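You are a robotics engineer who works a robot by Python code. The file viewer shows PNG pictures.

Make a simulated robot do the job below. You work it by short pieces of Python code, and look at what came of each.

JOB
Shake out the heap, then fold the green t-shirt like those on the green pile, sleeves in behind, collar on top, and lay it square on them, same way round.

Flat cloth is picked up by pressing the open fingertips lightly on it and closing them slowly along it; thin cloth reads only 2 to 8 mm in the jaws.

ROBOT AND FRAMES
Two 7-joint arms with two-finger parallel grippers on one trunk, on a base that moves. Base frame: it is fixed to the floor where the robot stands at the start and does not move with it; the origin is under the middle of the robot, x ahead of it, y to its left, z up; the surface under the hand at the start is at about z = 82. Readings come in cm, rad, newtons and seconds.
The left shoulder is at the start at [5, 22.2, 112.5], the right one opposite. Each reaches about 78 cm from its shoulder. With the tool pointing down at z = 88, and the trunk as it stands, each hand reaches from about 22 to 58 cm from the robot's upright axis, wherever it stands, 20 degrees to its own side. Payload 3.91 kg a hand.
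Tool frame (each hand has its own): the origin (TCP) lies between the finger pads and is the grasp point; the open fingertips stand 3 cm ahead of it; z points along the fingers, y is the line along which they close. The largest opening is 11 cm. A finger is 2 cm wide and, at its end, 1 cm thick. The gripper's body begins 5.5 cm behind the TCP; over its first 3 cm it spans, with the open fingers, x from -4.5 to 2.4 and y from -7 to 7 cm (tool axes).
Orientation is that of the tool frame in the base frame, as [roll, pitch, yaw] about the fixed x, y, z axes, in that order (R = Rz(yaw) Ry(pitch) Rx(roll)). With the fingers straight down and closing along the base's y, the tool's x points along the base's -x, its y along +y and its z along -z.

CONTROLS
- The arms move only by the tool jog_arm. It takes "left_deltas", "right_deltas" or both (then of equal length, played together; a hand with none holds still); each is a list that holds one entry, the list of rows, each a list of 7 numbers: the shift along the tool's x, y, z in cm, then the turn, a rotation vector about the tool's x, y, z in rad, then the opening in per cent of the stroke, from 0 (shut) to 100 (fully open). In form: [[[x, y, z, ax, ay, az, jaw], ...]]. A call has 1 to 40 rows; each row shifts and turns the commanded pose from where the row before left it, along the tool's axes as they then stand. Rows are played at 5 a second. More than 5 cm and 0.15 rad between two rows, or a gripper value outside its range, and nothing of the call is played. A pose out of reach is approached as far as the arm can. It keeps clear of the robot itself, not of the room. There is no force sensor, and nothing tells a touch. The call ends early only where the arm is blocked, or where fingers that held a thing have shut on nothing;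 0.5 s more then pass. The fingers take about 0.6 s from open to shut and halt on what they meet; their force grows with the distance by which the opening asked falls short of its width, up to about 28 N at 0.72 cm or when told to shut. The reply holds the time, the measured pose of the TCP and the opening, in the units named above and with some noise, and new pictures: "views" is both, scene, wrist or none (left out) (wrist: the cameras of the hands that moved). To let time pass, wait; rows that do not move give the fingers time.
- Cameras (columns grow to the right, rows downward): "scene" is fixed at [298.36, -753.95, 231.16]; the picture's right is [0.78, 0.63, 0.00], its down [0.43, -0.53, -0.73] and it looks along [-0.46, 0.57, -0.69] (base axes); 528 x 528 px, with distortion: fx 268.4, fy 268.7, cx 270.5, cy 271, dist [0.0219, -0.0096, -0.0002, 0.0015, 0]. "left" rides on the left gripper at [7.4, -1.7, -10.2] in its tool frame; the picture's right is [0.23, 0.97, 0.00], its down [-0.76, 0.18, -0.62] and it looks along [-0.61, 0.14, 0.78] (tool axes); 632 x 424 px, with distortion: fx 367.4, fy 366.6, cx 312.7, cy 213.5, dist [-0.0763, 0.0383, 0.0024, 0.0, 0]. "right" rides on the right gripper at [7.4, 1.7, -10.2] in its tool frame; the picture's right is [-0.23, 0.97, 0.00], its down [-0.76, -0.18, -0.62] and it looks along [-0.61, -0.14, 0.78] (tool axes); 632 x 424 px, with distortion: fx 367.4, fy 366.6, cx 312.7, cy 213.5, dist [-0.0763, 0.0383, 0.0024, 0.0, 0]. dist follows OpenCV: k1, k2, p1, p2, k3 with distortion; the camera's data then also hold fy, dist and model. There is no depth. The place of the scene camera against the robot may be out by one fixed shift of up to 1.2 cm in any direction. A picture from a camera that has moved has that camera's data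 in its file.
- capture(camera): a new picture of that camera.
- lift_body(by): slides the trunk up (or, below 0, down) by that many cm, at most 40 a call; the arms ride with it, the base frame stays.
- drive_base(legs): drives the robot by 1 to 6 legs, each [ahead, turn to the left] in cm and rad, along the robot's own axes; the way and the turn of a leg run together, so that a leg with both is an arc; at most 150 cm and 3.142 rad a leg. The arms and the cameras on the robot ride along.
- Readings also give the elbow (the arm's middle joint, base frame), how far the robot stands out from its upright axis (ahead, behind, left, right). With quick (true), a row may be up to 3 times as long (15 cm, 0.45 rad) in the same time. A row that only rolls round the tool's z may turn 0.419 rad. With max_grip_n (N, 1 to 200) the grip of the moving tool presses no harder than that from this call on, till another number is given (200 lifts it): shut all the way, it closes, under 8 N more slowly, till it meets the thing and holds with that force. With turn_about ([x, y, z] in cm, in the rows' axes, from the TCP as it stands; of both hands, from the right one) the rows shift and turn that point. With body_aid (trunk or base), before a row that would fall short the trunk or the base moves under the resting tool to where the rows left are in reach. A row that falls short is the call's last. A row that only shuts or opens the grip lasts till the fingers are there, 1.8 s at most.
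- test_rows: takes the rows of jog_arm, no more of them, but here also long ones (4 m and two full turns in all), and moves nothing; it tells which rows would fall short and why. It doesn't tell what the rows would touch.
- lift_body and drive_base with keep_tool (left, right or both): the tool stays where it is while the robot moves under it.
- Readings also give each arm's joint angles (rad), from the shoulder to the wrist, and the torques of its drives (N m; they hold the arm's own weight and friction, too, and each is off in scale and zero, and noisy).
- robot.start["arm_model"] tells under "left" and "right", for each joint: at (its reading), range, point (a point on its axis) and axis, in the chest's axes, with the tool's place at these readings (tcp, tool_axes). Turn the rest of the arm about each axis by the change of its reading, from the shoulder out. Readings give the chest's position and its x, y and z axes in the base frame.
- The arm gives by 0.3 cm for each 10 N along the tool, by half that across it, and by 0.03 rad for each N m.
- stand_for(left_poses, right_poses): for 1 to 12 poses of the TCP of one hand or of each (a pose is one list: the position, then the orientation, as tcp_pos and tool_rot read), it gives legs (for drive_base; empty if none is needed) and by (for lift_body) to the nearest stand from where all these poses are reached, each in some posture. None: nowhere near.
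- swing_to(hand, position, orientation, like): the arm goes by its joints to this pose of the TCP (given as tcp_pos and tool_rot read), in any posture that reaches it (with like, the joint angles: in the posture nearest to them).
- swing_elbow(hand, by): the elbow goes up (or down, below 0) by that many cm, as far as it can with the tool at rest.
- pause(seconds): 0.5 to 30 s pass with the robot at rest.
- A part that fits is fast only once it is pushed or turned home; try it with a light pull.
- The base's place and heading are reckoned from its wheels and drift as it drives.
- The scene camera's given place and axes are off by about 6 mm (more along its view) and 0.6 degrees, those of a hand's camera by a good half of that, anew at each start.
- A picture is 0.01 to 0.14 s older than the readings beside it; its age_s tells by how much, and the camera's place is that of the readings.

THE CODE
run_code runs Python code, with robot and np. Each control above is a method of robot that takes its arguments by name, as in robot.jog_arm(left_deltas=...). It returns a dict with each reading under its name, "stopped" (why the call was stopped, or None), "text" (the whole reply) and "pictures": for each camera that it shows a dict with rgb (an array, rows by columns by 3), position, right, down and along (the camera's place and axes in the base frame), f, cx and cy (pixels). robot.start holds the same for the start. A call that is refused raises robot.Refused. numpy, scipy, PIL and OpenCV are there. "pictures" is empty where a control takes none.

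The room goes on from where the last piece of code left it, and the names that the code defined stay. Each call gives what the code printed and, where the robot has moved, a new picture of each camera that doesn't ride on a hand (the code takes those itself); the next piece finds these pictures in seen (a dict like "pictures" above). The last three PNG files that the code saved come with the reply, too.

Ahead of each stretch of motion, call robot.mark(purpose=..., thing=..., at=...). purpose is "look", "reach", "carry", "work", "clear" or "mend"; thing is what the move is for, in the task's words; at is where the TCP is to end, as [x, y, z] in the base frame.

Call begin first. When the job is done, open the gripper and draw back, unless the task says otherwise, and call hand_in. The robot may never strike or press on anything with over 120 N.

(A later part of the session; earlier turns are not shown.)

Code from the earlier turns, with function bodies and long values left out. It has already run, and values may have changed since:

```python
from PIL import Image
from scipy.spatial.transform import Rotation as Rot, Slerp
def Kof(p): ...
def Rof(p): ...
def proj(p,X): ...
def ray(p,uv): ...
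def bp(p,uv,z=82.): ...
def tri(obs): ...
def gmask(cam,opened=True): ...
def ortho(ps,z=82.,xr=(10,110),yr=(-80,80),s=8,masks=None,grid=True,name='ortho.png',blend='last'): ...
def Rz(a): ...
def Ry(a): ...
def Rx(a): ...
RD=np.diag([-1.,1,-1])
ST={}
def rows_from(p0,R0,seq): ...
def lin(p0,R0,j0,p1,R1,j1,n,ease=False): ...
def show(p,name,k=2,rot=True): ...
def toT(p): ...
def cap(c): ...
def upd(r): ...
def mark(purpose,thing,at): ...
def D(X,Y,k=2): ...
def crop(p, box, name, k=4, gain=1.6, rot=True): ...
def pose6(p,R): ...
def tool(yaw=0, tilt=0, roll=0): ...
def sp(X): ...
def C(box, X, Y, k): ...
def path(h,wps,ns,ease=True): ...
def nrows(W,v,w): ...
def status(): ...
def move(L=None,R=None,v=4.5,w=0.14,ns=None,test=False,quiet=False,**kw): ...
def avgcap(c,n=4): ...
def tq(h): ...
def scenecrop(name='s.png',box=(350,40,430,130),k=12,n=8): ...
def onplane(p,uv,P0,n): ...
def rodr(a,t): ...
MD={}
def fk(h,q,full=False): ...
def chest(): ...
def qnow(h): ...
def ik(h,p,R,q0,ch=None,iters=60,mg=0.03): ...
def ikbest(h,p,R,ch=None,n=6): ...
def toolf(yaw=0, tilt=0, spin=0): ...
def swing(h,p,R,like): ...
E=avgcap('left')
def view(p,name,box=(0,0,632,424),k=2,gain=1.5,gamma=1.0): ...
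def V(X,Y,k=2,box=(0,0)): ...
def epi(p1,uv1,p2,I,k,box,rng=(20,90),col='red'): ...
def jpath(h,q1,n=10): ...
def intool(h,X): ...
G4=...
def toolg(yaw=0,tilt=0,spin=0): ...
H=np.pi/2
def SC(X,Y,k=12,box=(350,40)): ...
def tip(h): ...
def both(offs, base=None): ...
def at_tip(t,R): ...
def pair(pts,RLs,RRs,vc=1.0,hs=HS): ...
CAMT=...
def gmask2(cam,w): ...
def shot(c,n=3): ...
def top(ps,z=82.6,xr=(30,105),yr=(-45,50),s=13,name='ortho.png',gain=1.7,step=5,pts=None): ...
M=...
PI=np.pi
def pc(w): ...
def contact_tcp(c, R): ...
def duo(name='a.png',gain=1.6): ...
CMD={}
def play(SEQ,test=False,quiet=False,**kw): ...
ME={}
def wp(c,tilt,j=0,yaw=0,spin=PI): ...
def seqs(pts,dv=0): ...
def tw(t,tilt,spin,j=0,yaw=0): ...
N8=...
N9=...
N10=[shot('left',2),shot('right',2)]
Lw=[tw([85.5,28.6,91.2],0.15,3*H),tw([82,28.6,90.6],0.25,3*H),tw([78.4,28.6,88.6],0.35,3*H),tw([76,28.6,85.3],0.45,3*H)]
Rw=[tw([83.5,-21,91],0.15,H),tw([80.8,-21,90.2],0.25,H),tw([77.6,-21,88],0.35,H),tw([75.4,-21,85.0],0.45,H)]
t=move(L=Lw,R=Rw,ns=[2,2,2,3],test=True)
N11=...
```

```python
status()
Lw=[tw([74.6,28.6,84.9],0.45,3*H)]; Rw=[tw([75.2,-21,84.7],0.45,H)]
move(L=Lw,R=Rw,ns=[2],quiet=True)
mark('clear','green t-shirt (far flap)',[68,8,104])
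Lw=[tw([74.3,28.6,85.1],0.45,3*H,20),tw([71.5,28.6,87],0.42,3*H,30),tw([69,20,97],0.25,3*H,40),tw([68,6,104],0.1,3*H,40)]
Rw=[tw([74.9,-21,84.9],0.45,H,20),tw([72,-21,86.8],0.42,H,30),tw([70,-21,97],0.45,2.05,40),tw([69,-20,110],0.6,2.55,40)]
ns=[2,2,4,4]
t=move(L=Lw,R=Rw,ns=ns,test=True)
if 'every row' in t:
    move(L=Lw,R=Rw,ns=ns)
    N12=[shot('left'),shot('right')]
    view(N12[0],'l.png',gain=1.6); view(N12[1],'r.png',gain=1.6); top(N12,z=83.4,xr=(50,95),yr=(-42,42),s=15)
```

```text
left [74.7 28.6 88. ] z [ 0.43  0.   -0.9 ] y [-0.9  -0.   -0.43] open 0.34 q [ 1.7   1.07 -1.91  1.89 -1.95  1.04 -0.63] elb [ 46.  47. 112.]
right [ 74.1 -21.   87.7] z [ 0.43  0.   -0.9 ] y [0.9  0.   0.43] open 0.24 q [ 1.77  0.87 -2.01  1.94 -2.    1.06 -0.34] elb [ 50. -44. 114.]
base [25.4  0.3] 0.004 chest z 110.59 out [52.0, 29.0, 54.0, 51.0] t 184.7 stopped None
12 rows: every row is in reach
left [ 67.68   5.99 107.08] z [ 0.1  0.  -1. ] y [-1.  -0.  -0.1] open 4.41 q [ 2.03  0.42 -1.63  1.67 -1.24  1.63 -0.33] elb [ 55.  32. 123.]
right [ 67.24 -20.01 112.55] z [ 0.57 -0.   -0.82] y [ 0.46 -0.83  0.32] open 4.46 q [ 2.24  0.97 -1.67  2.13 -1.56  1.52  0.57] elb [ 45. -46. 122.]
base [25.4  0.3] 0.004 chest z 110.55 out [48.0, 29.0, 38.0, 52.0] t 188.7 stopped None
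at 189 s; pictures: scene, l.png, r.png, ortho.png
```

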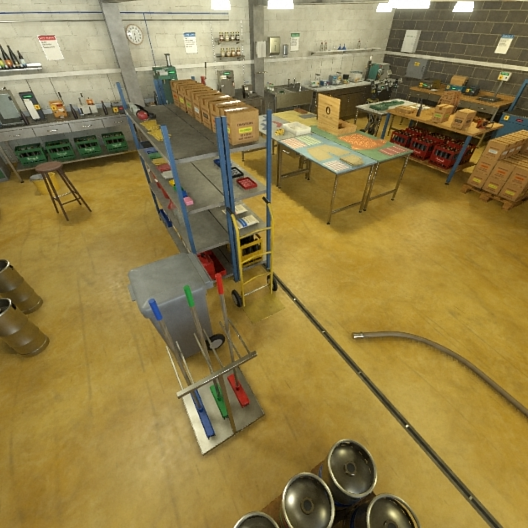

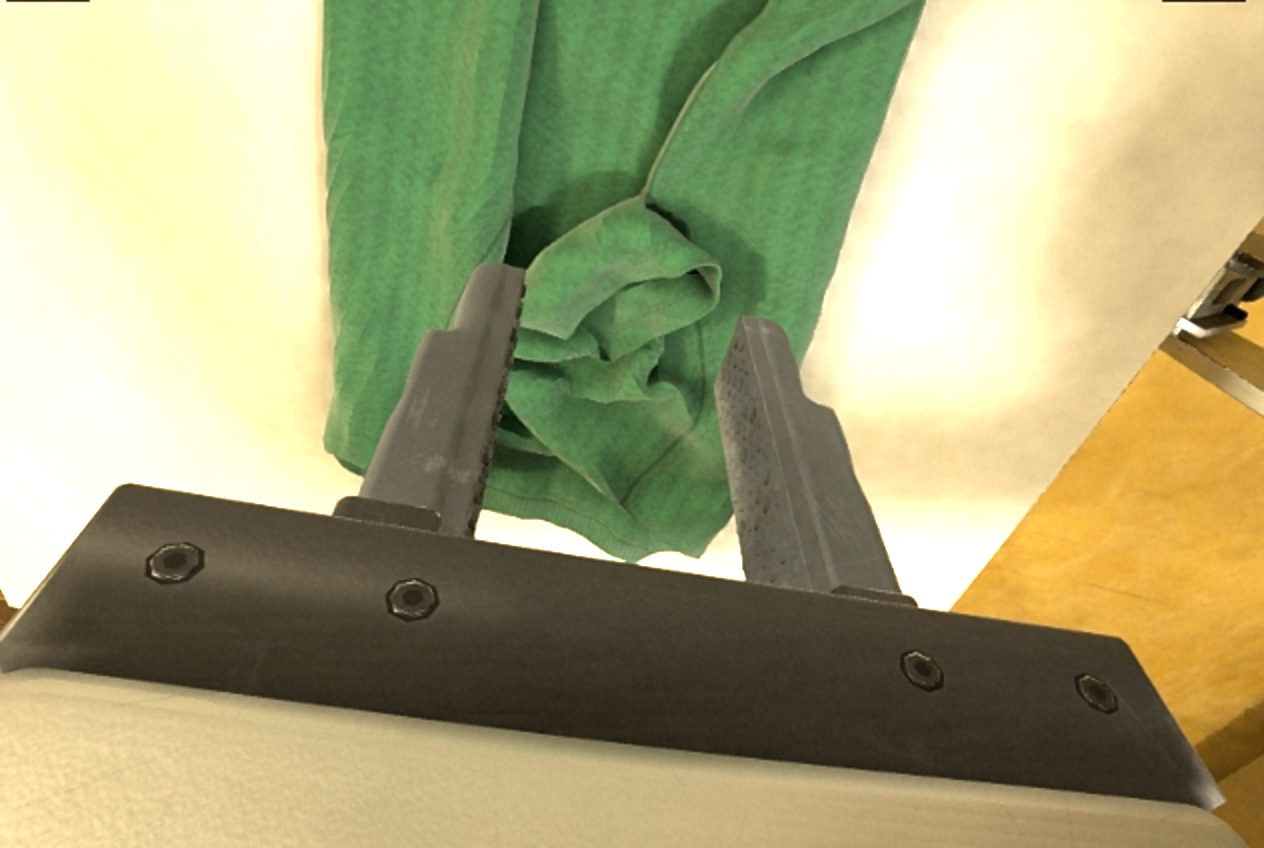

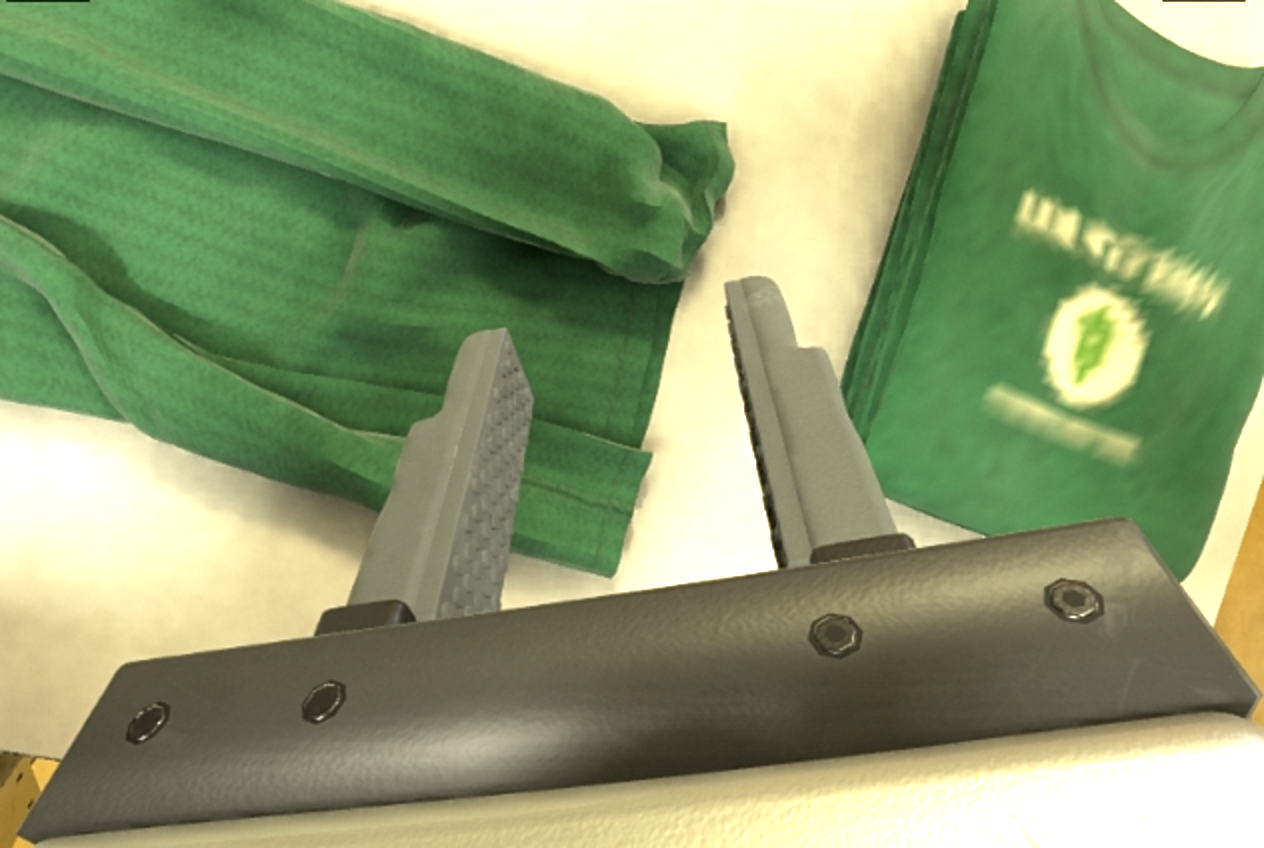

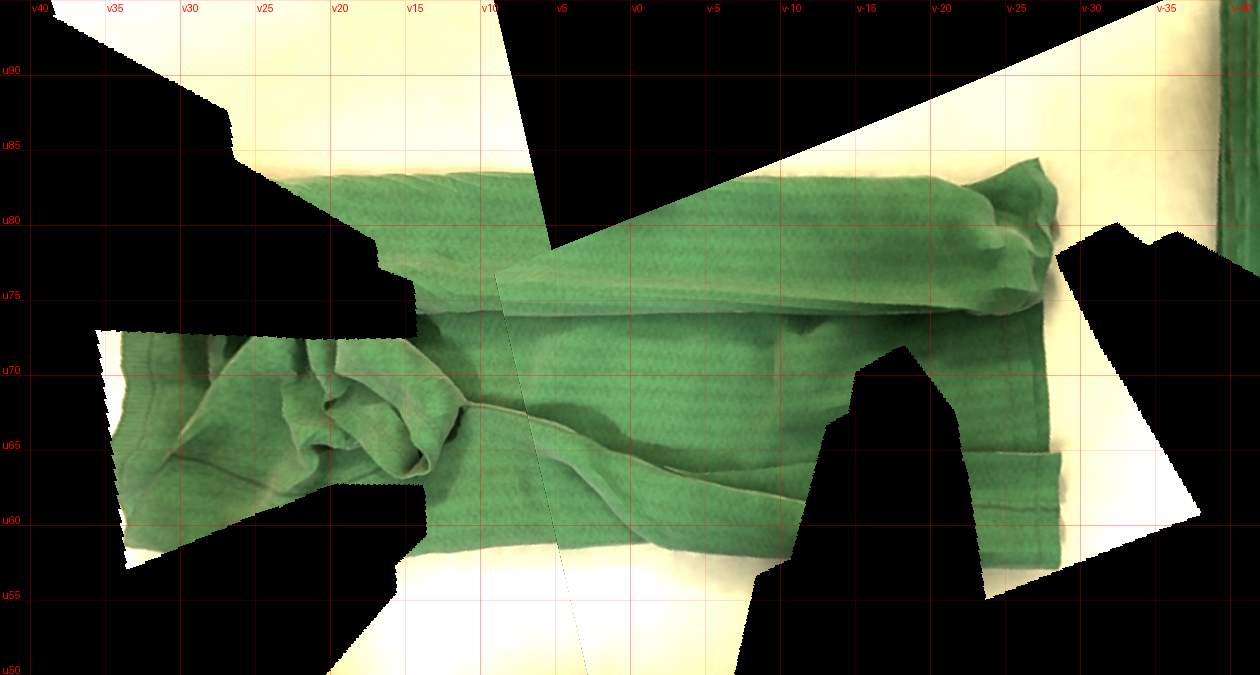

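```python
def chest_at(u,v,hd,z): return np.array([u,v,z],float),Rz(hd)
def segd(a,b,c,d):
    t=np.linspace(0,1,12)[:,None]; P1=a+(b-a)*t; P2=c+(d-c)*t
    return np.linalg.norm(P1[:,None]-P2[None],axis=2).min()
def caps(h,q,ch):
    c,Cx=ch; p,S,pts,_=fk(h,q,True); W=lambda x:c+Cx@x
    cam=p+S@CAMT[h]['position']
    return [(W(pts[1]),W(pts[3]),5),(W(pts[3]),W(pts[5]),4.5),(W(pts[5]),W(p-S[:,2]*7),4.5),(W(p+S@[-1,-5,-7.5]),W(p+S@[-1,5,-7.5]),3.3),(W(p-S[:,2]*5),W(p+S[:,2]*2),1.8),(W(cam),W(cam-S[:,2]*2),3)]
def clear(ql,qr,ch): return min(segd(a,b,c,d)-r1-r2 for a,b,r1 in caps('left',ql,ch) for c,d,r2 in caps('right',qr,ch))
def evalp(tag,ch,pl,Rl,pr,Rr,sl=None,sr=None):
    ql,el,al,Ll=ik('left',pl,Rl,sl if sl is not None else [1.7,0.5,-1.8,1.2,-1.5,1.0,0.5],ch); qr,er,ar,Lr=ik('right',pr,Rr,sr if sr is not None else [1.7,0.6,-1.9,1.4,-1.5,1.0,0.6],ch)
    print(tag,'L',ql.round(2),round(el,1),round(al,2),'R',qr.round(2),round(er,1),round(ar,2),'clear',round(clear(ql,qr,ch),1)); return ql,qr
def lean(tu,tv,spin): # fingers lean toward +u by tu and toward +v by tv
    return Rx(tv)@Ry(-tu)@RD@Rz(spin)
for hd in (-0.3,-0.4,-0.5):
    for tu in (0.45,0.65):
        evalp(f'start hd{hd} tu{tu}',chest_at(25.4,0.3,hd,110.5),[80.5,-25.5,85.3],lean(tu,0,PI),[58.8,-26.5,85.3],lean(tu-0.2,0,PI))
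for hd in (0.15,0.3,0.45):
    for ve in (22,28):
      for tv in (0.3,0.7):
        evalp(f'end hd{hd} v{ve} tv{tv}',chest_at(25.4,0.3,hd,110.5),[80.5,ve,88],lean(0.5,-0.4,PI),[58.8,ve,88],lean(0.2,tv,PI))
r=robot.stand_for(left_poses=[pose6([80.5,-25.5,85.3],lean(0.5,0,PI))],right_poses=[pose6([58.8,-26.5,85.3],lean(0.3,0,PI))]); print(r['text'])
r=robot.stand_for(left_poses=[pose6([80.5,27,88],lean(0.5,-0.4,PI))],right_poses=[pose6([58.8,27,88],lean(0.2,0.4,PI))]); print(r['text'])
```

```text
start hd-0.3 tu0.45 L [ 1.44 -0.37 -1.72  0.38 -1.95  1.24  1.21] 2.9 0.04 R [ 1.47  0.88 -1.71  2.15 -1.96  1.29  1.03] 0.0 0.0 clear 4.8
start hd-0.3 tu0.65 L [ 1.45 -0.33 -1.83  0.66 -2.13  1.22  1.49] 0.0 0.0 R [ 1.37  0.96 -1.67  2.27 -2.24  1.23  1.13] 0.0 0.0 clear 1.3
start hd-0.4 tu0.45 L [ 1.48 -0.17 -1.77  0.72 -1.94  1.28  1.4 ] 0.0 0.0 R [ 1.5   0.73 -1.73  2.05 -1.93  1.27  0.98] 0.0 0.0 clear 2.8
start hd-0.4 tu0.65 L [ 1.49 -0.15 -1.86  0.88 -2.13  1.27  1.62] 0.0 0.0 R [ 1.41  0.82 -1.7   2.18 -2.2   1.2   1.09] 0.0 0.0 clear 1.3
start hd-0.5 tu0.45 L [ 1.52  0.02 -1.8   0.94 -1.94  1.31  1.53] 0.0 0.0 R [ 1.52  0.59 -1.74  1.96 -1.89  1.25  0.93] 0.0 0.0 clear 2.8
start hd-0.5 tu0.65 L [ 1.53  0.02 -1.89  1.06 -2.13  1.31  1.72] 0.0 0.0 R [ 1.44  0.68 -1.72  2.09 -2.17  1.17  1.04] 0.0 0.0 clear 1.3
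end hd0.15 v22 tv0.3 L [ 1.39  0.72 -1.54  1.52 -1.73  0.85  0.77] 0.0 0.0 R [ 1.56 -0.11 -1.71  1.62 -1.89  1.22  1.99] 0.0 0.0 clear 6.3
end hd0.15 v22 tv0.7 L [ 1.39  0.72 -1.54  1.52 -1.73  0.85  0.77] 0.0 0.0 R [ 1.24  0.11 -1.55  1.85 -2.34  1.06  2.05] 0.0 0.0 clear 7.3
end hd0.15 v28 tv0.3 L [ 1.37  0.81 -1.5   1.46 -1.6   0.85  0.55] 0.0 0.0 R [ 1.52 -0.31 -1.69  1.33 -1.87  1.22  1.89] 0.0 0.0 clear 4.9
end hd0.15 v28 tv0.7 L [ 1.37  0.81 -1.5   1.46 -1.6   0.85  0.55] 0.0 0.0 R [ 1.3  -0.08 -1.6   1.61 -2.29  0.99  2.06] 0.0 0.0 clear 7.2
end hd0.3 v22 tv0.3 L [ 1.41  0.47 -1.55  1.33 -1.65  0.86  0.65] 0.0 0.0 R [ 1.56  0.05 -1.72  1.75 -1.93  1.25  2.11] 0.0 0.0 clear 5.5
end hd0.3 v22 tv0.7 L [ 1.41  0.47 -1.55  1.33 -1.65  0.86  0.65] 0.0 0.0 R [ 1.19  0.27 -1.5   1.97 -2.42  1.14  2.13] 0.0 0.0 clear 7.3
end hd0.3 v28 tv0.3 L [ 1.39  0.55 -1.51  1.26 -1.55  0.88  0.45] 0.0 0.0 R [ 1.55 -0.14 -1.71  1.48 -1.88  1.23  2.02] 0.0 0.0 clear 4.1
end hd0.3 v28 tv0.7 L [ 1.39  0.55 -1.51  1.26 -1.55  0.88  0.45] 0.0 0.0 R [ 1.27  0.08 -1.56  1.74 -2.37  1.07  2.15] 0.0 0.0 clear 6.3
end hd0.45 v22 tv0.3 L [ 1.41  0.21 -1.54  1.1  -1.57  0.88  0.49] 0.0 0.0 R [ 1.55  0.22 -1.71  1.88 -1.97  1.3   2.21] 0.0 0.0 clear 4.4
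end hd0.45 v22 tv0.7 L [ 1.41  0.21 -1.54  1.1  -1.57  0.88  0.49] 0.0 0.0 R [ 1.12  0.43 -1.43  2.1  -2.48  1.22  2.19] 0.0 0.0 clear 6.6
end hd0.45 v28 tv0.3 L [ 1.4   0.28 -1.5   1.02 -1.48  0.91  0.3 ] 0.0 0.0 R [ 1.57  0.04 -1.72  1.63 -1.91  1.26  2.14] 0.0 0.0 clear 2.9
end hd0.45 v28 tv0.7 L [ 1.4   0.28 -1.5   1.02 -1.48  0.91  0.3 ] 0.0 0.0 R [ 1.22  0.25 -1.5   1.88 -2.44  1.16  2.22] 0.0 0.0 clear 5.1
legs: [[0.0, -1.571], [30.0, 0.0], [0.0, 1.571]]
by: 0.0
legs: [[0.0, -1.571], [-7.5, 0.0], [0.0, 1.571]]
by: 0.0
at 189 s; pictures: scene
```

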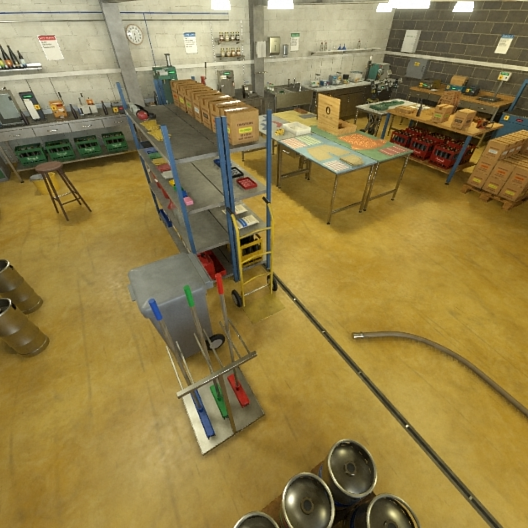

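```python
status()
```

```text
left [ 67.7    6.   106.99] z [ 0.1 -0.  -1. ] y [-1.  -0.  -0.1] open 4.41 q [ 2.03  0.42 -1.63  1.67 -1.24  1.63 -0.33] elb [ 55.  32. 123.]
right [ 67.31 -20.   112.48] z [ 0.56 -0.   -0.83] y [ 0.46 -0.83  0.31] open 4.46 q [ 2.24  0.97 -1.67  2.13 -1.56  1.52  0.57] elb [ 45. -46. 122.]
base [25.4  0.3] 0.004 chest z 110.55 out [48.0, 29.0, 38.0, 52.0] t 188.7 stopped None
at 189 s; pictures: none, as the robot has not moved
```

```python
ps=duo('a.png')
top(ps,z=83,xr=(45,100),yr=(-45,45),s=13,name='ortho.png')
```

```text
at 189 s; pictures: a.png, ortho.png
```

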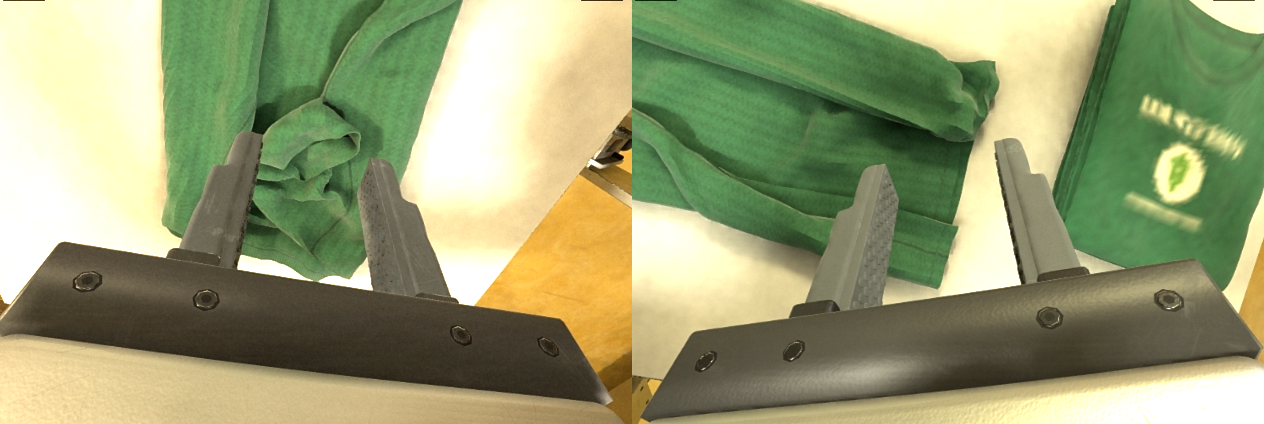

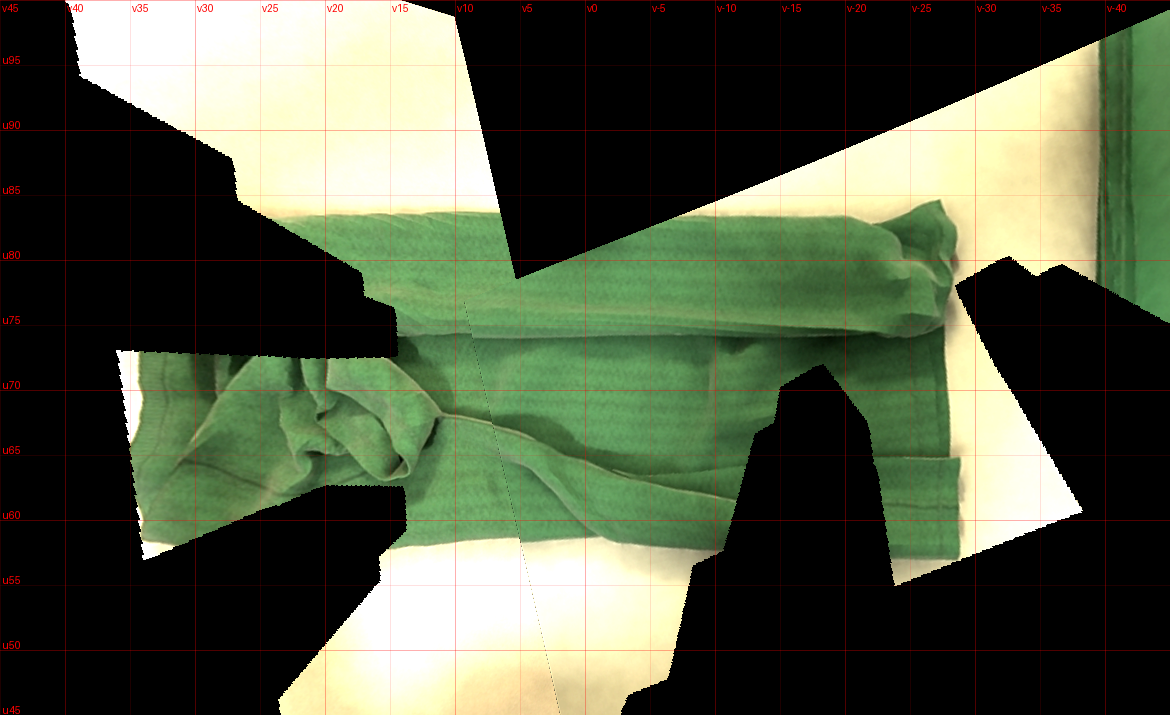

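```python
def P(t,R): return at_tip(t,R)
for (bu,bv,hd) in [(25.4,0.3,-0.4),(25.4,0.3,-0.5),(23.0,0.8,-0.45)]:
  for cz in (110.5,105):
    ch=chest_at(bu,bv,hd,cz)
    for tul,tvl,tur,tvr in [(0.45,0,0.25,0),(0.45,-0.1,0.2,0.0),(0.35,-0.1,0.1,0.0)]:
        Rl=lean(tul,tvl,PI); Rr=lean(tur,tvr,PI)
        evalp(f'{bu,hd,cz,tul,tvl,tur}',ch,P([80.8,-26,82.4],Rl),Rl,P([59.5,-26.7,82.4],Rr),Rr,qnow('left'),qnow('right'))
Rl=lean(0.45,0,PI); Rr=lean(0.25,0,PI)
print(robot.stand_for(left_poses=[pose6(P([80.8,-26,82.4],Rl),Rl)],right_poses=[pose6(P([59.5,-26.7,82.4],Rr),Rr)])['text'])
print('step2')
for hd in (0.15,0.0,-0.15):
    ch=chest_at(25.4,0.3,hd,110.5)
    for tul,tur in [(0.45,0.25),(0.3,0.0),(0.3,0.2)]:
        Rl=lean(tul,0,PI); Rr=lean(tur,0,PI)
        evalp(f'{hd,tul,tur}',ch,P([80,4,82.4],Rl),Rl,P([60.5,4,82.4],Rr),Rr,qnow('left'),qnow('right'))
```

```text
(25.4, -0.4, 110.5, 0.45, 0, 0.25) L [ 1.48 -0.18 -1.78  0.74 -1.94  1.29  1.43] 0.0 0.0 R [ 1.49  0.74 -1.71  2.05 -1.93  1.28  0.97] 0.0 0.0 clear 1.7
(25.4, -0.4, 110.5, 0.45, -0.1, 0.2) L [ 1.49 -0.08 -1.78  0.9  -1.96  1.22  1.53] 0.0 0.0 R [ 1.5   0.72 -1.72  2.01 -1.86  1.3   0.95] 0.0 0.0 clear 1.8
(25.4, -0.4, 110.5, 0.35, -0.1, 0.1) L [ 1.49 -0.1  -1.73  0.8  -1.85  1.23  1.4 ] 0.0 0.0 R [ 1.53  0.66 -1.74  1.92 -1.74  1.34  0.89] 0.0 0.0 clear 2.5
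(25.4, -0.4, 105, 0.45, 0, 0.25) L [ 1.6  -0.16 -1.77  0.8  -1.86  1.36  1.42] 0.0 0.0 R [ 1.64  0.75 -1.7   2.08 -1.77  1.33  0.96] 0.0 0.0 clear 1.7
(25.4, -0.4, 105, 0.45, -0.1, 0.2) L [ 1.61 -0.06 -1.76  0.95 -1.87  1.28  1.52] 0.0 0.0 R [ 1.66  0.72 -1.71  2.04 -1.71  1.35  0.93] 0.0 0.0 clear 1.8
(25.4, -0.4, 105, 0.35, -0.1, 0.1) L [ 1.6  -0.08 -1.73  0.85 -1.77  1.3   1.4 ] 0.0 0.0 R [ 1.69  0.67 -1.73  1.95 -1.6   1.39  0.88] 0.0 0.0 clear 2.5
(25.4, -0.5, 110.5, 0.45, 0, 0.25) L [ 1.52  0.01 -1.81  0.95 -1.94  1.31  1.56] 0.0 0.0 R [ 1.51  0.6  -1.73  1.96 -1.9   1.25  0.92] 0.0 0.0 clear 1.7
(25.4, -0.5, 110.5, 0.45, -0.1, 0.2) L [ 1.52  0.09 -1.8   1.08 -1.98  1.24  1.64] 0.0 0.0 R [ 1.52  0.57 -1.74  1.92 -1.83  1.28  0.89] 0.0 0.0 clear 1.8
(25.4, -0.5, 110.5, 0.35, -0.1, 0.1) L [ 1.51  0.09 -1.76  1.   -1.87  1.24  1.52] 0.0 0.0 R [ 1.55  0.52 -1.75  1.82 -1.71  1.32  0.83] 0.0 0.0 clear 2.5
(25.4, -0.5, 105, 0.45, 0, 0.25) L [ 1.63  0.03 -1.8   1.   -1.85  1.38  1.54] 0.0 0.0 R [ 1.66  0.61 -1.71  1.99 -1.74  1.3   0.91] 0.0 0.0 clear 1.7
(25.4, -0.5, 105, 0.45, -0.1, 0.2) L [ 1.63  0.11 -1.78  1.12 -1.88  1.31  1.62] 0.0 0.0 R [ 1.67  0.58 -1.72  1.94 -1.68  1.32  0.88] 0.0 0.0 clear 1.8
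(25.4, -0.5, 105, 0.35, -0.1, 0.1) L [ 1.62  0.1  -1.75  1.04 -1.78  1.31  1.51] 0.0 0.0 R [ 1.69  0.53 -1.74  1.85 -1.57  1.37  0.82] 0.0 0.0 clear 2.5
(23.0, -0.45, 110.5, 0.45, 0, 0.25) L [ 1.48 -0.15 -1.77  0.65 -1.93  1.27  1.36] 0.0 0.0 R [ 1.5   0.62 -1.72  1.9  -1.88  1.25  0.89] 0.0 0.0 clear 1.7
(23.0, -0.45, 110.5, 0.45, -0.1, 0.2) L [ 1.49 -0.04 -1.77  0.83 -1.95  1.2   1.47] 0.0 0.0 R [ 1.52  0.6  -1.73  1.86 -1.82  1.27  0.86] 0.0 0.0 clear 1.8
(23.0, -0.45, 110.5, 0.35, -0.1, 0.1) L [ 1.48 -0.07 -1.72  0.71 -1.84  1.21  1.33] 0.0 0.0 R [ 1.54  0.54 -1.74  1.76 -1.7   1.32  0.79] 0.0 0.0 clear 2.5
(23.0, -0.45, 105, 0.45, 0, 0.25) L [ 1.59 -0.12 -1.76  0.72 -1.86  1.34  1.36] 0.0 0.0 R [ 1.65  0.63 -1.7   1.93 -1.74  1.3   0.88] 0.0 0.0 clear 1.7
(23.0, -0.45, 105, 0.45, -0.1, 0.2) L [ 1.6  -0.02 -1.75  0.88 -1.87  1.27  1.46] 0.0 0.0 R [ 1.66  0.61 -1.71  1.88 -1.68  1.33  0.85] 0.0 0.0 clear 1.8
(23.0, -0.45, 105, 0.35, -0.1, 0.1) L [ 1.59 -0.05 -1.72  0.76 -1.77  1.29  1.33] 0.0 0.0 R [ 1.68  0.55 -1.73  1.79 -1.57  1.38  0.79] 0.0 0.0 clear 2.5
legs: [[0.0, -1.571], [30.0, 0.0], [0.0, 1.571]]
by: 0.0
step2
(0.15, 0.45, 0.25) L [ 1.53  0.09 -1.79  1.36 -2.    1.17  1.26] 0.0 0.0 R [ 1.62  0.27 -1.86  2.06 -1.89  1.41  2.  ] 0.0 0.0 clear -0.0
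(0.15, 0.3, 0.0) L [ 1.52  0.04 -1.75  1.19 -1.82  1.23  1.07] 0.0 0.0 R [ 1.59  0.32 -1.8   1.91 -1.62  1.35  1.74] 0.0 0.0 clear -0.2
(0.15, 0.3, 0.2) L [ 1.52  0.04 -1.75  1.19 -1.82  1.23  1.07] 0.0 0.0 R [ 1.62  0.28 -1.84  2.03 -1.84  1.39  1.95] 0.0 0.0 clear 2.1
(0.0, 0.45, 0.25) L [ 1.54  0.31 -1.8   1.54 -2.05  1.21  1.37] 0.0 0.0 R [ 1.62  0.11 -1.85  1.94 -1.87  1.37  1.89] 0.0 0.0 clear -0.0
(0.0, 0.3, 0.0) L [ 1.54  0.27 -1.77  1.4  -1.85  1.25  1.2 ] 0.0 0.0 R [ 1.6   0.14 -1.8   1.77 -1.59  1.35  1.63] 0.0 0.0 clear -0.2
(0.0, 0.3, 0.2) L [ 1.54  0.27 -1.77  1.4  -1.85  1.25  1.2 ] 0.0 0.0 R [ 1.62  0.12 -1.84  1.91 -1.81  1.36  1.83] 0.0 0.0 clear 2.4
(-0.15, 0.45, 0.25) L [ 1.53  0.53 -1.79  1.7  -2.1   1.26  1.46] 0.0 0.0 R [ 1.61 -0.04 -1.83  1.82 -1.85  1.35  1.77] 0.0 0.0 clear -0.0
(-0.15, 0.3, 0.0) L [ 1.54  0.5  -1.76  1.58 -1.89  1.28  1.31] 0.0 0.0 R [ 1.58 -0.03 -1.78  1.63 -1.57  1.36  1.51] 0.0 0.0 clear -0.2
(-0.15, 0.3, 0.2) L [ 1.54  0.5  -1.76  1.58 -1.89  1.28  1.31] 0.0 0.0 R [ 1.61 -0.03 -1.82  1.79 -1.79  1.35  1.71] 0.0 0.0 clear 2.4
at 189 s; pictures: scene
```

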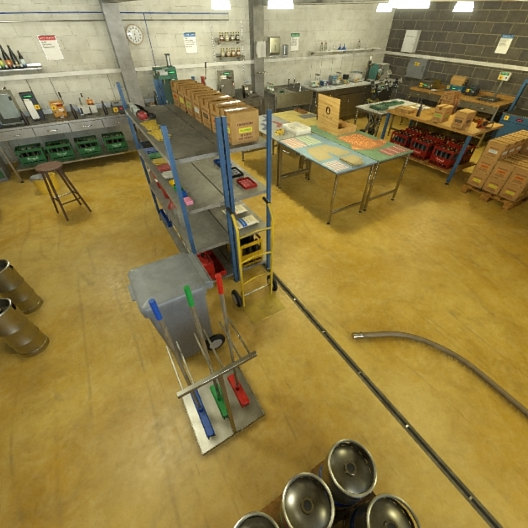

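```python
print(robot.start.get('stands out'), MD['left']['rg'].round(2).T, MD['right']['rg'].round(2).T)
found=[]
def scan(n,x,d=0):
    if isinstance(x,dict):
        if 'rgb' in x and 'position' in x and 'along' in x:
            found.append((n,x))
        elif d<2 and len(x)<30:
            for k,v in x.items(): scan(f'{n}[{k}]',v,d+1)
    elif isinstance(x,(list,tuple)) and d<2 and len(x)<30:
        for i,v in enumerate(x): scan(f'{n}[{i}]',v,d+1)
for n,x in list(globals().items()):
    if n not in('found',): scan(n,x)
for n,p in found:
    if p['rgb'].shape[1]==632:
        try:
            uv=proj(p,np.array([[30,0,80.],[30,18,80],[30,-18,80]]))
            print(n,np.round(p['position'],0),np.round(p['along'],2),uv.round(0).tolist() if (uv>-200).all() and (uv<800).all() else '')
        except Exception as e: print(n,'err')
```

```text
[49.0, 29.0, 44.0, 50.0] [[-1.15 -0.4  -2.57  0.03 -2.86 -2.01 -3.  ]
 [ 2.97  2.57  2.57  2.51  2.86  2.01  3.  ]] [[-1.15 -0.4  -2.57  0.03 -2.86 -2.01 -3.  ]
 [ 2.97  2.57  2.57  2.51  2.86  2.01  3.  ]]
A0[0] [ 23.  21. 148.] [ 0.52  0.34 -0.78] 
A0[1] [ 35. -13. 148.] [ 0.62  0.08 -0.78] [[405.0, -99.0], [523.0, -79.0], [281.0, -120.0]]
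A1[0] [ 29.  12. 148.] [ 0.61  0.13 -0.78] [[233.0, -78.0], [349.0, -47.0], [105.0, -112.0]]
A1[1] [ 28. -25. 148.] [ 0.61 -0.15 -0.78] [[482.0, -105.0], [628.0, -156.0], [358.0, -68.0]]
AS[0] [ 31.  24. 120.] [ 0.52  0.34 -0.78] 
AS[1] [ 42.  -7. 116.] [ 0.62  0.08 -0.78] 
B[0] [ 39.  26. 122.] [ 0.62 -0.04 -0.78] 
B[1] [ 38.  -0. 111.] [ 0.61 -0.14 -0.78] 
Cc[0] [ 23.  40. 133.] [ 0.81 -0.57  0.14] 
Cc[1] [ 42.  -6. 159.] [0.88 0.08 0.47] 
E [ 36.  33. 138.] [ 0.31 -0.68 -0.66] [[376.0, 398.0], [311.0, 505.0], [418.0, 326.0]]
E2 [ 36.  33. 138.] [ 0.31 -0.68 -0.66] [[376.0, 398.0], [312.0, 505.0], [418.0, 326.0]]
E3 [ 36.  33. 138.] [ 0.31 -0.68 -0.66] [[376.0, 398.0], [312.0, 505.0], [418.0, 326.0]]
F [ 39.  12. 126.] [ 0.62 -0.38 -0.69] 
F2 [ 39.  12. 126.] [ 0.62 -0.38 -0.69] 
F3 [ 44.  11. 125.] [ 0.62 -0.38 -0.69] 
F4 [ 44.  11. 125.] [ 0.62 -0.38 -0.69] 
F5 [ 44.  11. 125.] [ 0.62 -0.38 -0.69] 
G1[0] [ 51.  28. 123.] [ 0.22 -0.72 -0.66] [[217.0, 468.0], [37.0, 547.0], [316.0, 428.0]]
G1[1] [ 50.  -4. 127.] [ 1.   -0.04 -0.01] 
G2[0] [ 51.  28. 123.] [ 0.22 -0.72 -0.66] [[218.0, 468.0], [37.0, 547.0], [316.0, 428.0]]
G2[1] [ 31. -12. 122.] [ 0.61 -0.14 -0.78] 
G3 [ 31. -12. 122.] [ 0.61 -0.14 -0.78] 
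G4 [ 59.  -4. 106.] [-0.51 -0.35 -0.78] [[107.0, 220.0], [-131.0, 118.0], [271.0, 293.0]]
G5 [59. -4. 95.] [-0.53 -0.33 -0.78] 
G6 [59. -4. 95.] [-0.53 -0.33 -0.78] 
K[0] [ 79.  39. 104.] [ 0.24 -0.84 -0.48] 
K[1] [ 76. -19. 106.] [ 0.6  -0.44 -0.67] 
M[0] [ 52.  -1. 132.] [ 0.16 -0.61 -0.78] 
M[1] [ 49.  46. 131.] [ 0.42 -0.61 -0.67] [[15.0, 235.0], [-26.0, 128.0], [43.0, 305.0]]
obs[0][0] [ 79.  -6. 110.] [-0.1  -0.61 -0.79] 
obs[1][0] [ 66. -22. 129.] [-0.15 -0.13 -0.98] [[77.0, 372.0], [-62.0, 357.0], [204.0, 388.0]]
N[0] [ 87.  29. 110.] [-0.11 -0.14 -0.98] 
N[1] [ 87. -24. 110.] [-0.11  0.14 -0.98] 
N2[0] [90. 32. 98.] [-0.05 -0.14 -0.99] 
N2[1] [ 90. -25.  98.] [-0.05  0.15 -0.99] 
N3[0] [ 89.  30. 101.] [-0.06 -0.14 -0.99] 
N3[1] [ 90. -24. 101.] [-0.06  0.15 -0.99] 
N4[0] [ 72.  31. 101.] [ 0.44 -0.14 -0.89] 
N4[1] [ 74. -24. 101.] [ 0.44  0.14 -0.89] 
N5[0] [ 66.  23. 120.] [ 0.09 -0.13 -0.99] [[411.0, 595.0], [250.0, 590.0], [557.0, 606.0]]
N5[1] [ 67. -18. 120.] [ 0.09  0.14 -0.99] [[271.0, 593.0], [122.0, 601.0], [439.0, 588.0]]
N6[0] [ 50.   4. 114.] [-0.14  0.6  -0.78] 
N6[1] [ 54. -10. 112.] [-0.14 -0.61 -0.78] 
N7[0] [77. 12. 99.] [-0.16  0.61 -0.78] 
N7[1] [ 70. -20.  96.] [-0.4  -0.61 -0.69] 
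N8[0] [ 60.  -5. 129.] [ 0.05  0.61 -0.79] 
N8[1] [ 66. -22. 129.] [-0.15 -0.13 -0.98] [[77.0, 372.0], [-62.0, 357.0], [204.0, 388.0]]
N9[0] [ 78.   9. 111.] [-0.1   0.61 -0.79] 
N9[1] [ 79.  -6. 110.] [-0.1  -0.61 -0.79] 
N10[0] [ 85.  21. 103.] [-0.04  0.6  -0.8 ] 
N10[1] [ 83. -13. 103.] [-0.06 -0.61 -0.79] 
N11[0] [72. 21. 98.] [ 0.21  0.61 -0.77] 
N11[1] [ 71. -14.  98.] [ 0.21 -0.61 -0.77] 
N12[0] [ 68.  -1. 117.] [-0.06  0.61 -0.79] 
N12[1] [ 67. -17. 125.] [-0.03 -0.22 -0.97] 
ps[0] [ 68.  -1. 117.] [-0.06  0.61 -0.79] 
ps[1] [ 67. -17. 125.] [-0.03 -0.22 -0.97]
at 189 s; pictures: none, as the robot has not moved
```

```python
I=Image.new('RGB',(1264,848))
for i,p in enumerate([G4,E,N8[1],M[1]]): I.paste(view(p,None,k=1,gain=1.5),((i%2)*632,(i//2)*424))
I.save('a.png')
print(robot.start['text'][:1500])
```

```text
clock: 0.0
left_tcp_pos: [44.47, 13.69, 109.69]
left_tool_rot: [3.142, -0.002, 3.14]
left_opening: 11.0
left_joint angles: [2.061, 0.585, -1.712, 1.607, -1.157, 1.691, -2.124]
left_joint torques: [12.13, -0.7, 7.27, -2.75, 0.02, 0.03, -0.01]
left_elbow: [28.0, 37.0, 124.5]
right_tcp_pos: [44.1, -23.15, 106.36]
right_tool_rot: [-3.141, 0.0, 3.142]
right_opening: 11.0
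right_joint angles: [2.021, 0.86, -1.749, 1.724, -1.258, 1.689, -2.285]
right_joint torques: [10.76, -1.88, 5.76, -1.53, 0.16, -0.04, 0.13]
right_elbow: [24.0, -43.5, 121.3]
trunk travel left (down, up): [-36.7, 11.5]
robot x, y, heading: [0.14, 0.12, 0.001]
stands out: [49.0, 29.0, 44.0, 50.0]
chest position: [0.0, 0.0, 112.52]
chest axes: [[1.0, 0.0, 0.0], [0.0, 1.0, 0.0], [0.0, 0.0, 1.0]]
at 189 s; pictures: a.png
```

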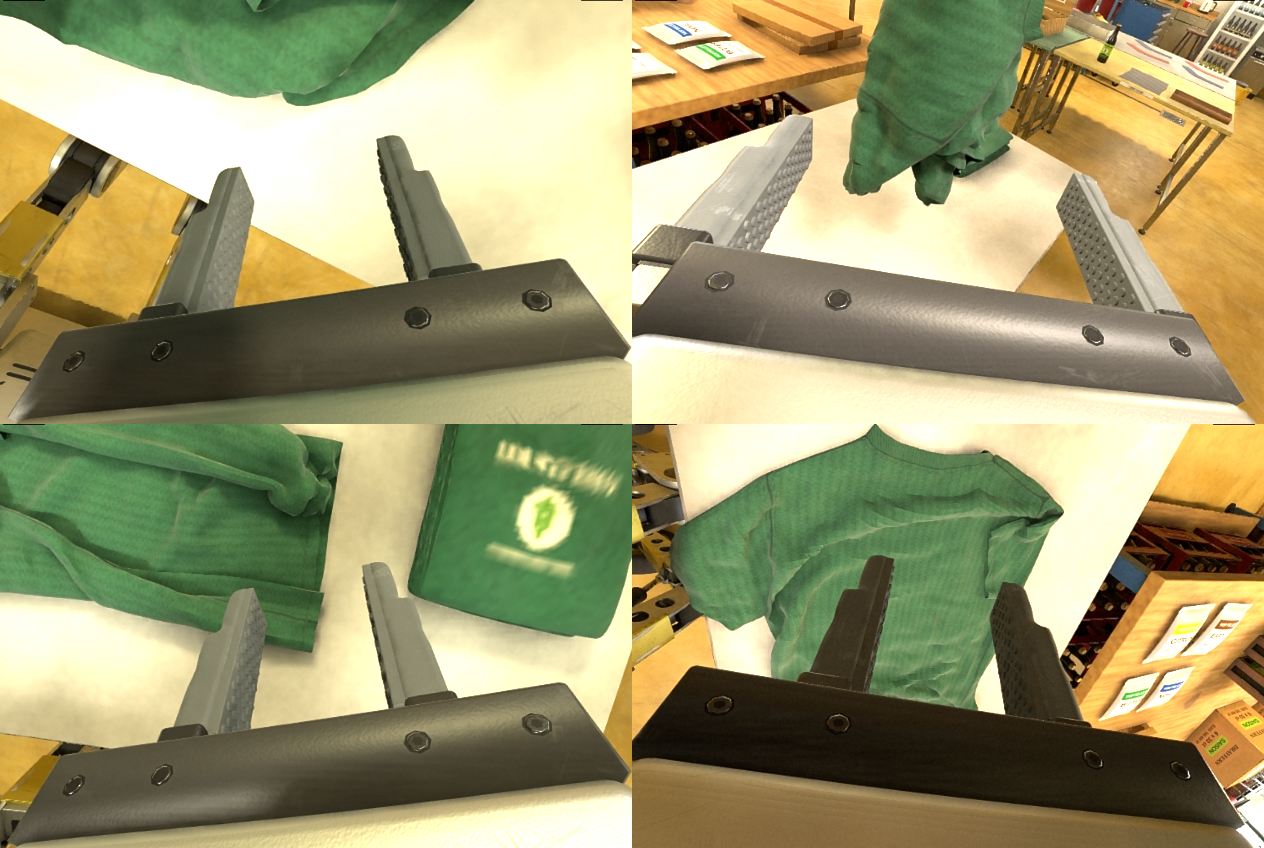

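```python
mark('reach','hem of the green t-shirt',[70,-26.5,91])
r=upd(robot.drive_base(legs=[[-2.5,-0.45]])); CMD.clear(); status()
Rl=lean(0.36,0.04,PI); Rr=lean(0.28,0.06,PI)
Lw=[(at_tip([80.0,-26,90],Rl),Rl,60)]; Rw=[(at_tip([58.5,-27,90],Rr),Rr,55)]
print(move(L=Lw,R=Rw,test=True,quiet=True))
ch=chest()
for t in np.linspace(0,1,6):
    def ip(h,w):
        p0,R0=ST[h]; return p0+(w[0]-p0)*t, R0@Rot.from_rotvec(Rot.from_matrix(R0.T@w[1]).as_rotvec()*t).as_matrix()
    evalp(round(t,1),ch,*ip('left',Lw[0]),*ip('right',Rw[0]),qnow('left'),qnow('right'))
```

```text
left [ 63.56 -13.06 107.04] z [ 0.09 -0.04 -0.99] y [-0.89  0.44 -0.1 ] open 4.41 q [ 2.02  0.42 -1.63  1.67 -1.24  1.62 -0.32] elb [ 64.  16. 123.]
right [ 51.66 -36.2  112.49] z [ 0.51 -0.25 -0.82] y [ 0.05 -0.95  0.32] open 4.46 q [ 2.24  0.97 -1.67  2.13 -1.56  1.52  0.57] elb [ 20. -49. 122.]
base [22.5  0.6] -0.454 chest z 110.55 out [48.0, 29.0, 38.0, 52.0] t 190.6 stopped None
every row is in reach
0.0 L [ 2.1   0.41 -1.73  1.67 -1.18  1.55 -0.35] 0.0 0.0 R [ 2.17  0.97 -1.58  2.13 -1.59  1.56  0.57] 0.0 0.0 clear 10.8
0.2 L [ 2.01  0.36 -1.74  1.59 -1.32  1.5   0.02] 0.0 0.0 R [ 2.08  0.92 -1.61  2.14 -1.6   1.51  0.66] 0.0 0.0 clear 10.1
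0.4 L [ 1.92  0.29 -1.75  1.47 -1.45  1.46  0.38] 0.0 0.0 R [ 1.99  0.87 -1.63  2.13 -1.62  1.45  0.74] 0.0 0.0 clear 9.3
0.6 L [ 1.83  0.19 -1.76  1.29 -1.56  1.44  0.72] 0.0 0.0 R [ 1.88  0.81 -1.65  2.09 -1.64  1.39  0.8 ] 0.0 0.0 clear 7.6
0.8 L [ 1.74  0.06 -1.77  1.04 -1.66  1.43  1.03] 0.0 0.0 R [ 1.78  0.75 -1.66  2.04 -1.67  1.34  0.84] 0.0 0.0 clear 5.3
1.0 L [ 1.62 -0.17 -1.73  0.58 -1.75  1.43  1.22] 0.0 0.0 R [ 1.66  0.69 -1.66  1.97 -1.69  1.28  0.86] 0.0 0.0 clear 4.3
at 191 s; pictures: scene
```

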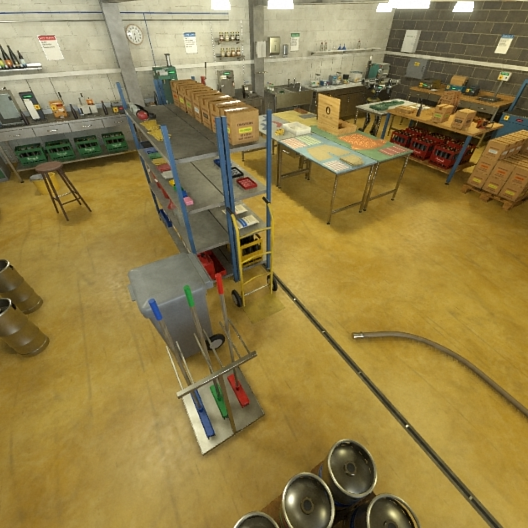

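```python
Rl=lean(0.42,0.04,PI); Rr=lean(0.3,0.06,PI)
Lw=[(at_tip([79.0,-26,90],Rl),Rl,60)]; Rw=[(at_tip([58.5,-27,90],Rr),Rr,55)]
t=move(L=Lw+[(at_tip([81,-26,82.4],Rl),Rl,60)],R=Rw+[(at_tip([60,-27,82.4],Rr),Rr,55)],test=True,quiet=True); print(t)
if 'every row' in t:
    move(L=Lw,R=Rw)
    H1=duo('a.png')
    top(H1,z=82.8,xr=(48,95),yr=(-48,-5),s=20,name='ortho.png',step=2)
    print(tq('left'),tq('right'))
```

```text
every row is in reach
left [ 77.75 -26.13  92.72] z [ 0.41  0.04 -0.91] y [ 0.   -1.   -0.04] open 6.61 q [ 1.71 -0.14 -1.94  0.75 -1.61  1.35  1.36] elb [ 60.   0. 114.]
right [ 57.62 -27.16  92.83] z [ 0.29  0.06 -0.95] y [ 0.   -1.   -0.06] open 5.95 q [ 1.8   0.68 -1.83  1.99 -1.64  1.16  0.88] elb [ 31. -48. 116.]
base [22.5  0.6] -0.456 chest z 110.5 out [65.0, 29.0, 29.0, 46.0] t 195.0 stopped None
[15.75  0.93  4.49 -2.39 -0.47 -0.09  0.  ] [11.12  0.12  6.07 -0.51 -0.1  -0.29  0.15]
at 195 s; pictures: scene, a.png, ortho.png
```

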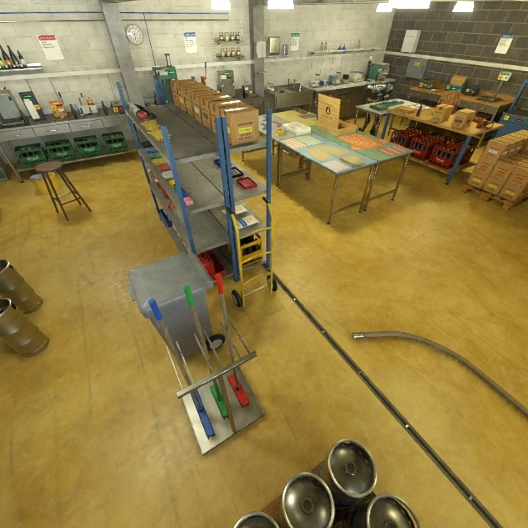

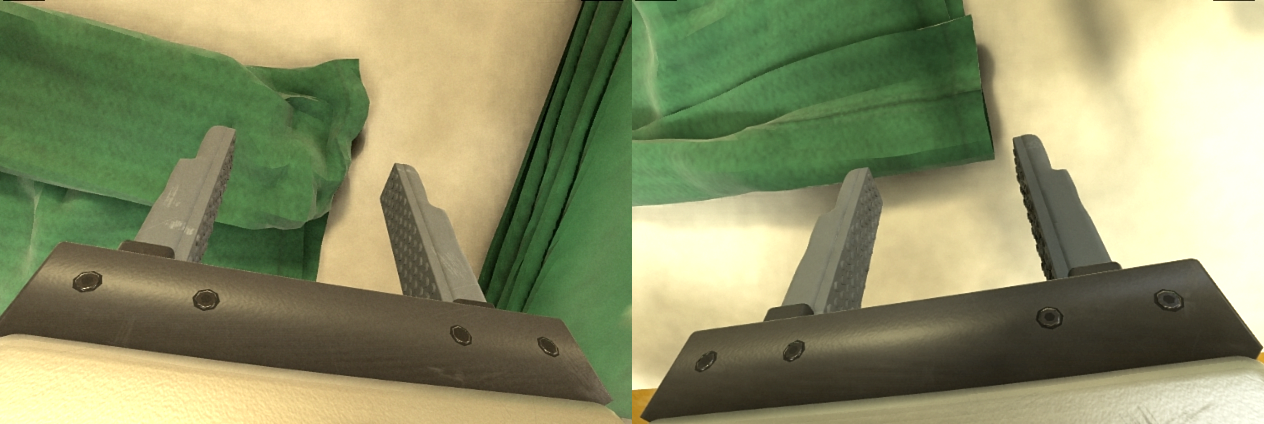

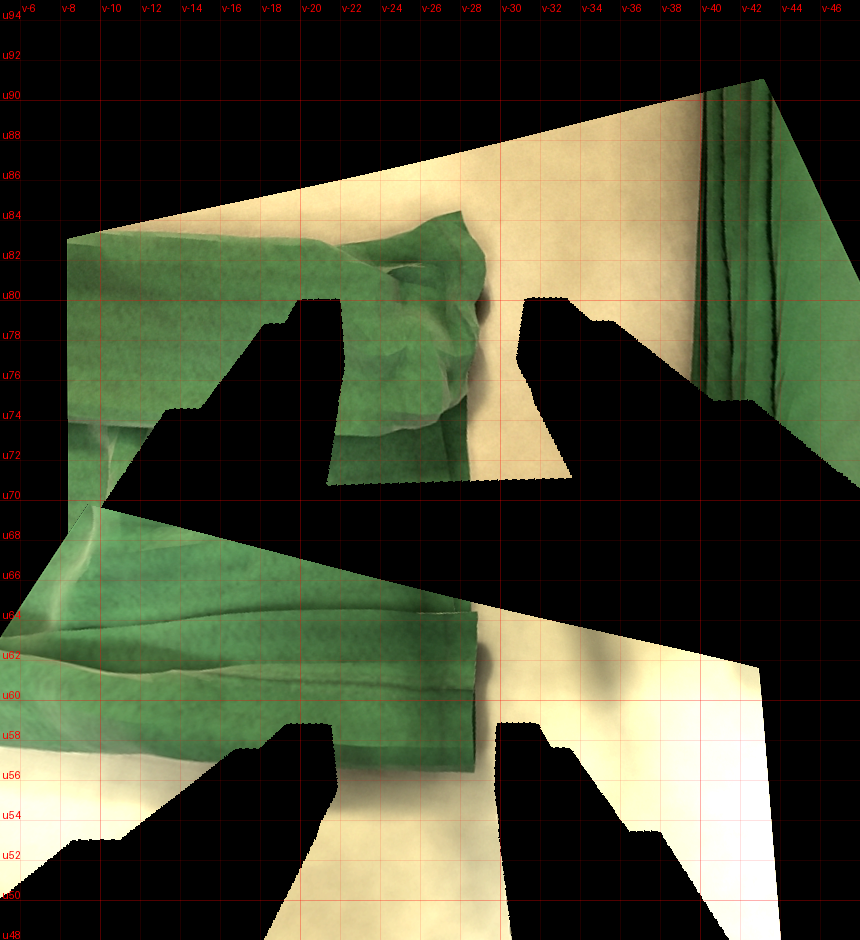

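```python
Rl=lean(0.42,0.06,PI); Rr=lean(0.3,0.07,PI)
cl=np.array([79.6,-26.7,82.33]); cr=np.array([58.8,-27.2,82.33])
print(contact_tcp(cl,Rl),contact_tcp(cr,Rr), contact_tcp(cl,Rl)+Rl[:,2]*3, contact_tcp(cr,Rr)+Rr[:,2]*3)
Lw=[(contact_tcp(cl+[0,0,1.0],Rl),Rl,pc(7.2)),(contact_tcp(cl,Rl),Rl,pc(7.2))]
Rw=[(contact_tcp(cr+[0,0,1.0],Rr),Rr,pc(6.0)),(contact_tcp(cr,Rr),Rr,pc(6.0))]
t=move(L=Lw,R=Rw,ns=[3,2],test=True,quiet=True); print(t)
if 'every row' in t:
    mark('reach','hem corners of the green t-shirt',(Lw[-1][0]+Rw[-1][0])/2)
    move(L=Lw,R=Rw,ns=[3,2])
    print(ME['left'][0]-CMD['left'][0],ME['right'][0]-CMD['right'][0])
    H2=duo('a.png')
    print(tq('left'),tq('right'))
```

```text
[ 79.28980758 -26.88870836  85.47136432] [ 58.86877587 -27.42112639  85.48378709] [ 80.51308894 -26.72445095  82.7370267 ] [ 59.75533649 -27.22066952  82.62479648]
every row is in reach
left [ 79.23 -26.91  85.47] z [ 0.4   0.06 -0.91] y [ 0.   -1.   -0.06] open 7.32 q [ 1.5  -0.3  -1.98  0.37 -1.64  1.26  1.2 ] elb [ 57.  -4. 108.]
right [ 58.81 -27.39  85.48] z [ 0.3   0.06 -0.95] y [ 0.   -1.   -0.07] open 5.96 q [ 1.65  0.64 -1.9   1.91 -1.81  1.04  0.9 ] elb [ 33. -47. 112.]
base [22.5  0.6] -0.456 chest z 110.5 out [67.0, 29.0, 29.0, 45.0] t 196.4 stopped None
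[-0.05754719 -0.02398593 -0.00136432] [-0.05685841  0.03000256 -0.00378709]
[ 1.485e+01 -8.700e-01  1.960e+00 -2.830e+00 -4.200e-01 -1.500e-01
 -1.000e-02] [11.03 -0.36  5.64  0.34 -0.14 -0.36  0.18]
at 196 s; pictures: scene, a.png
```

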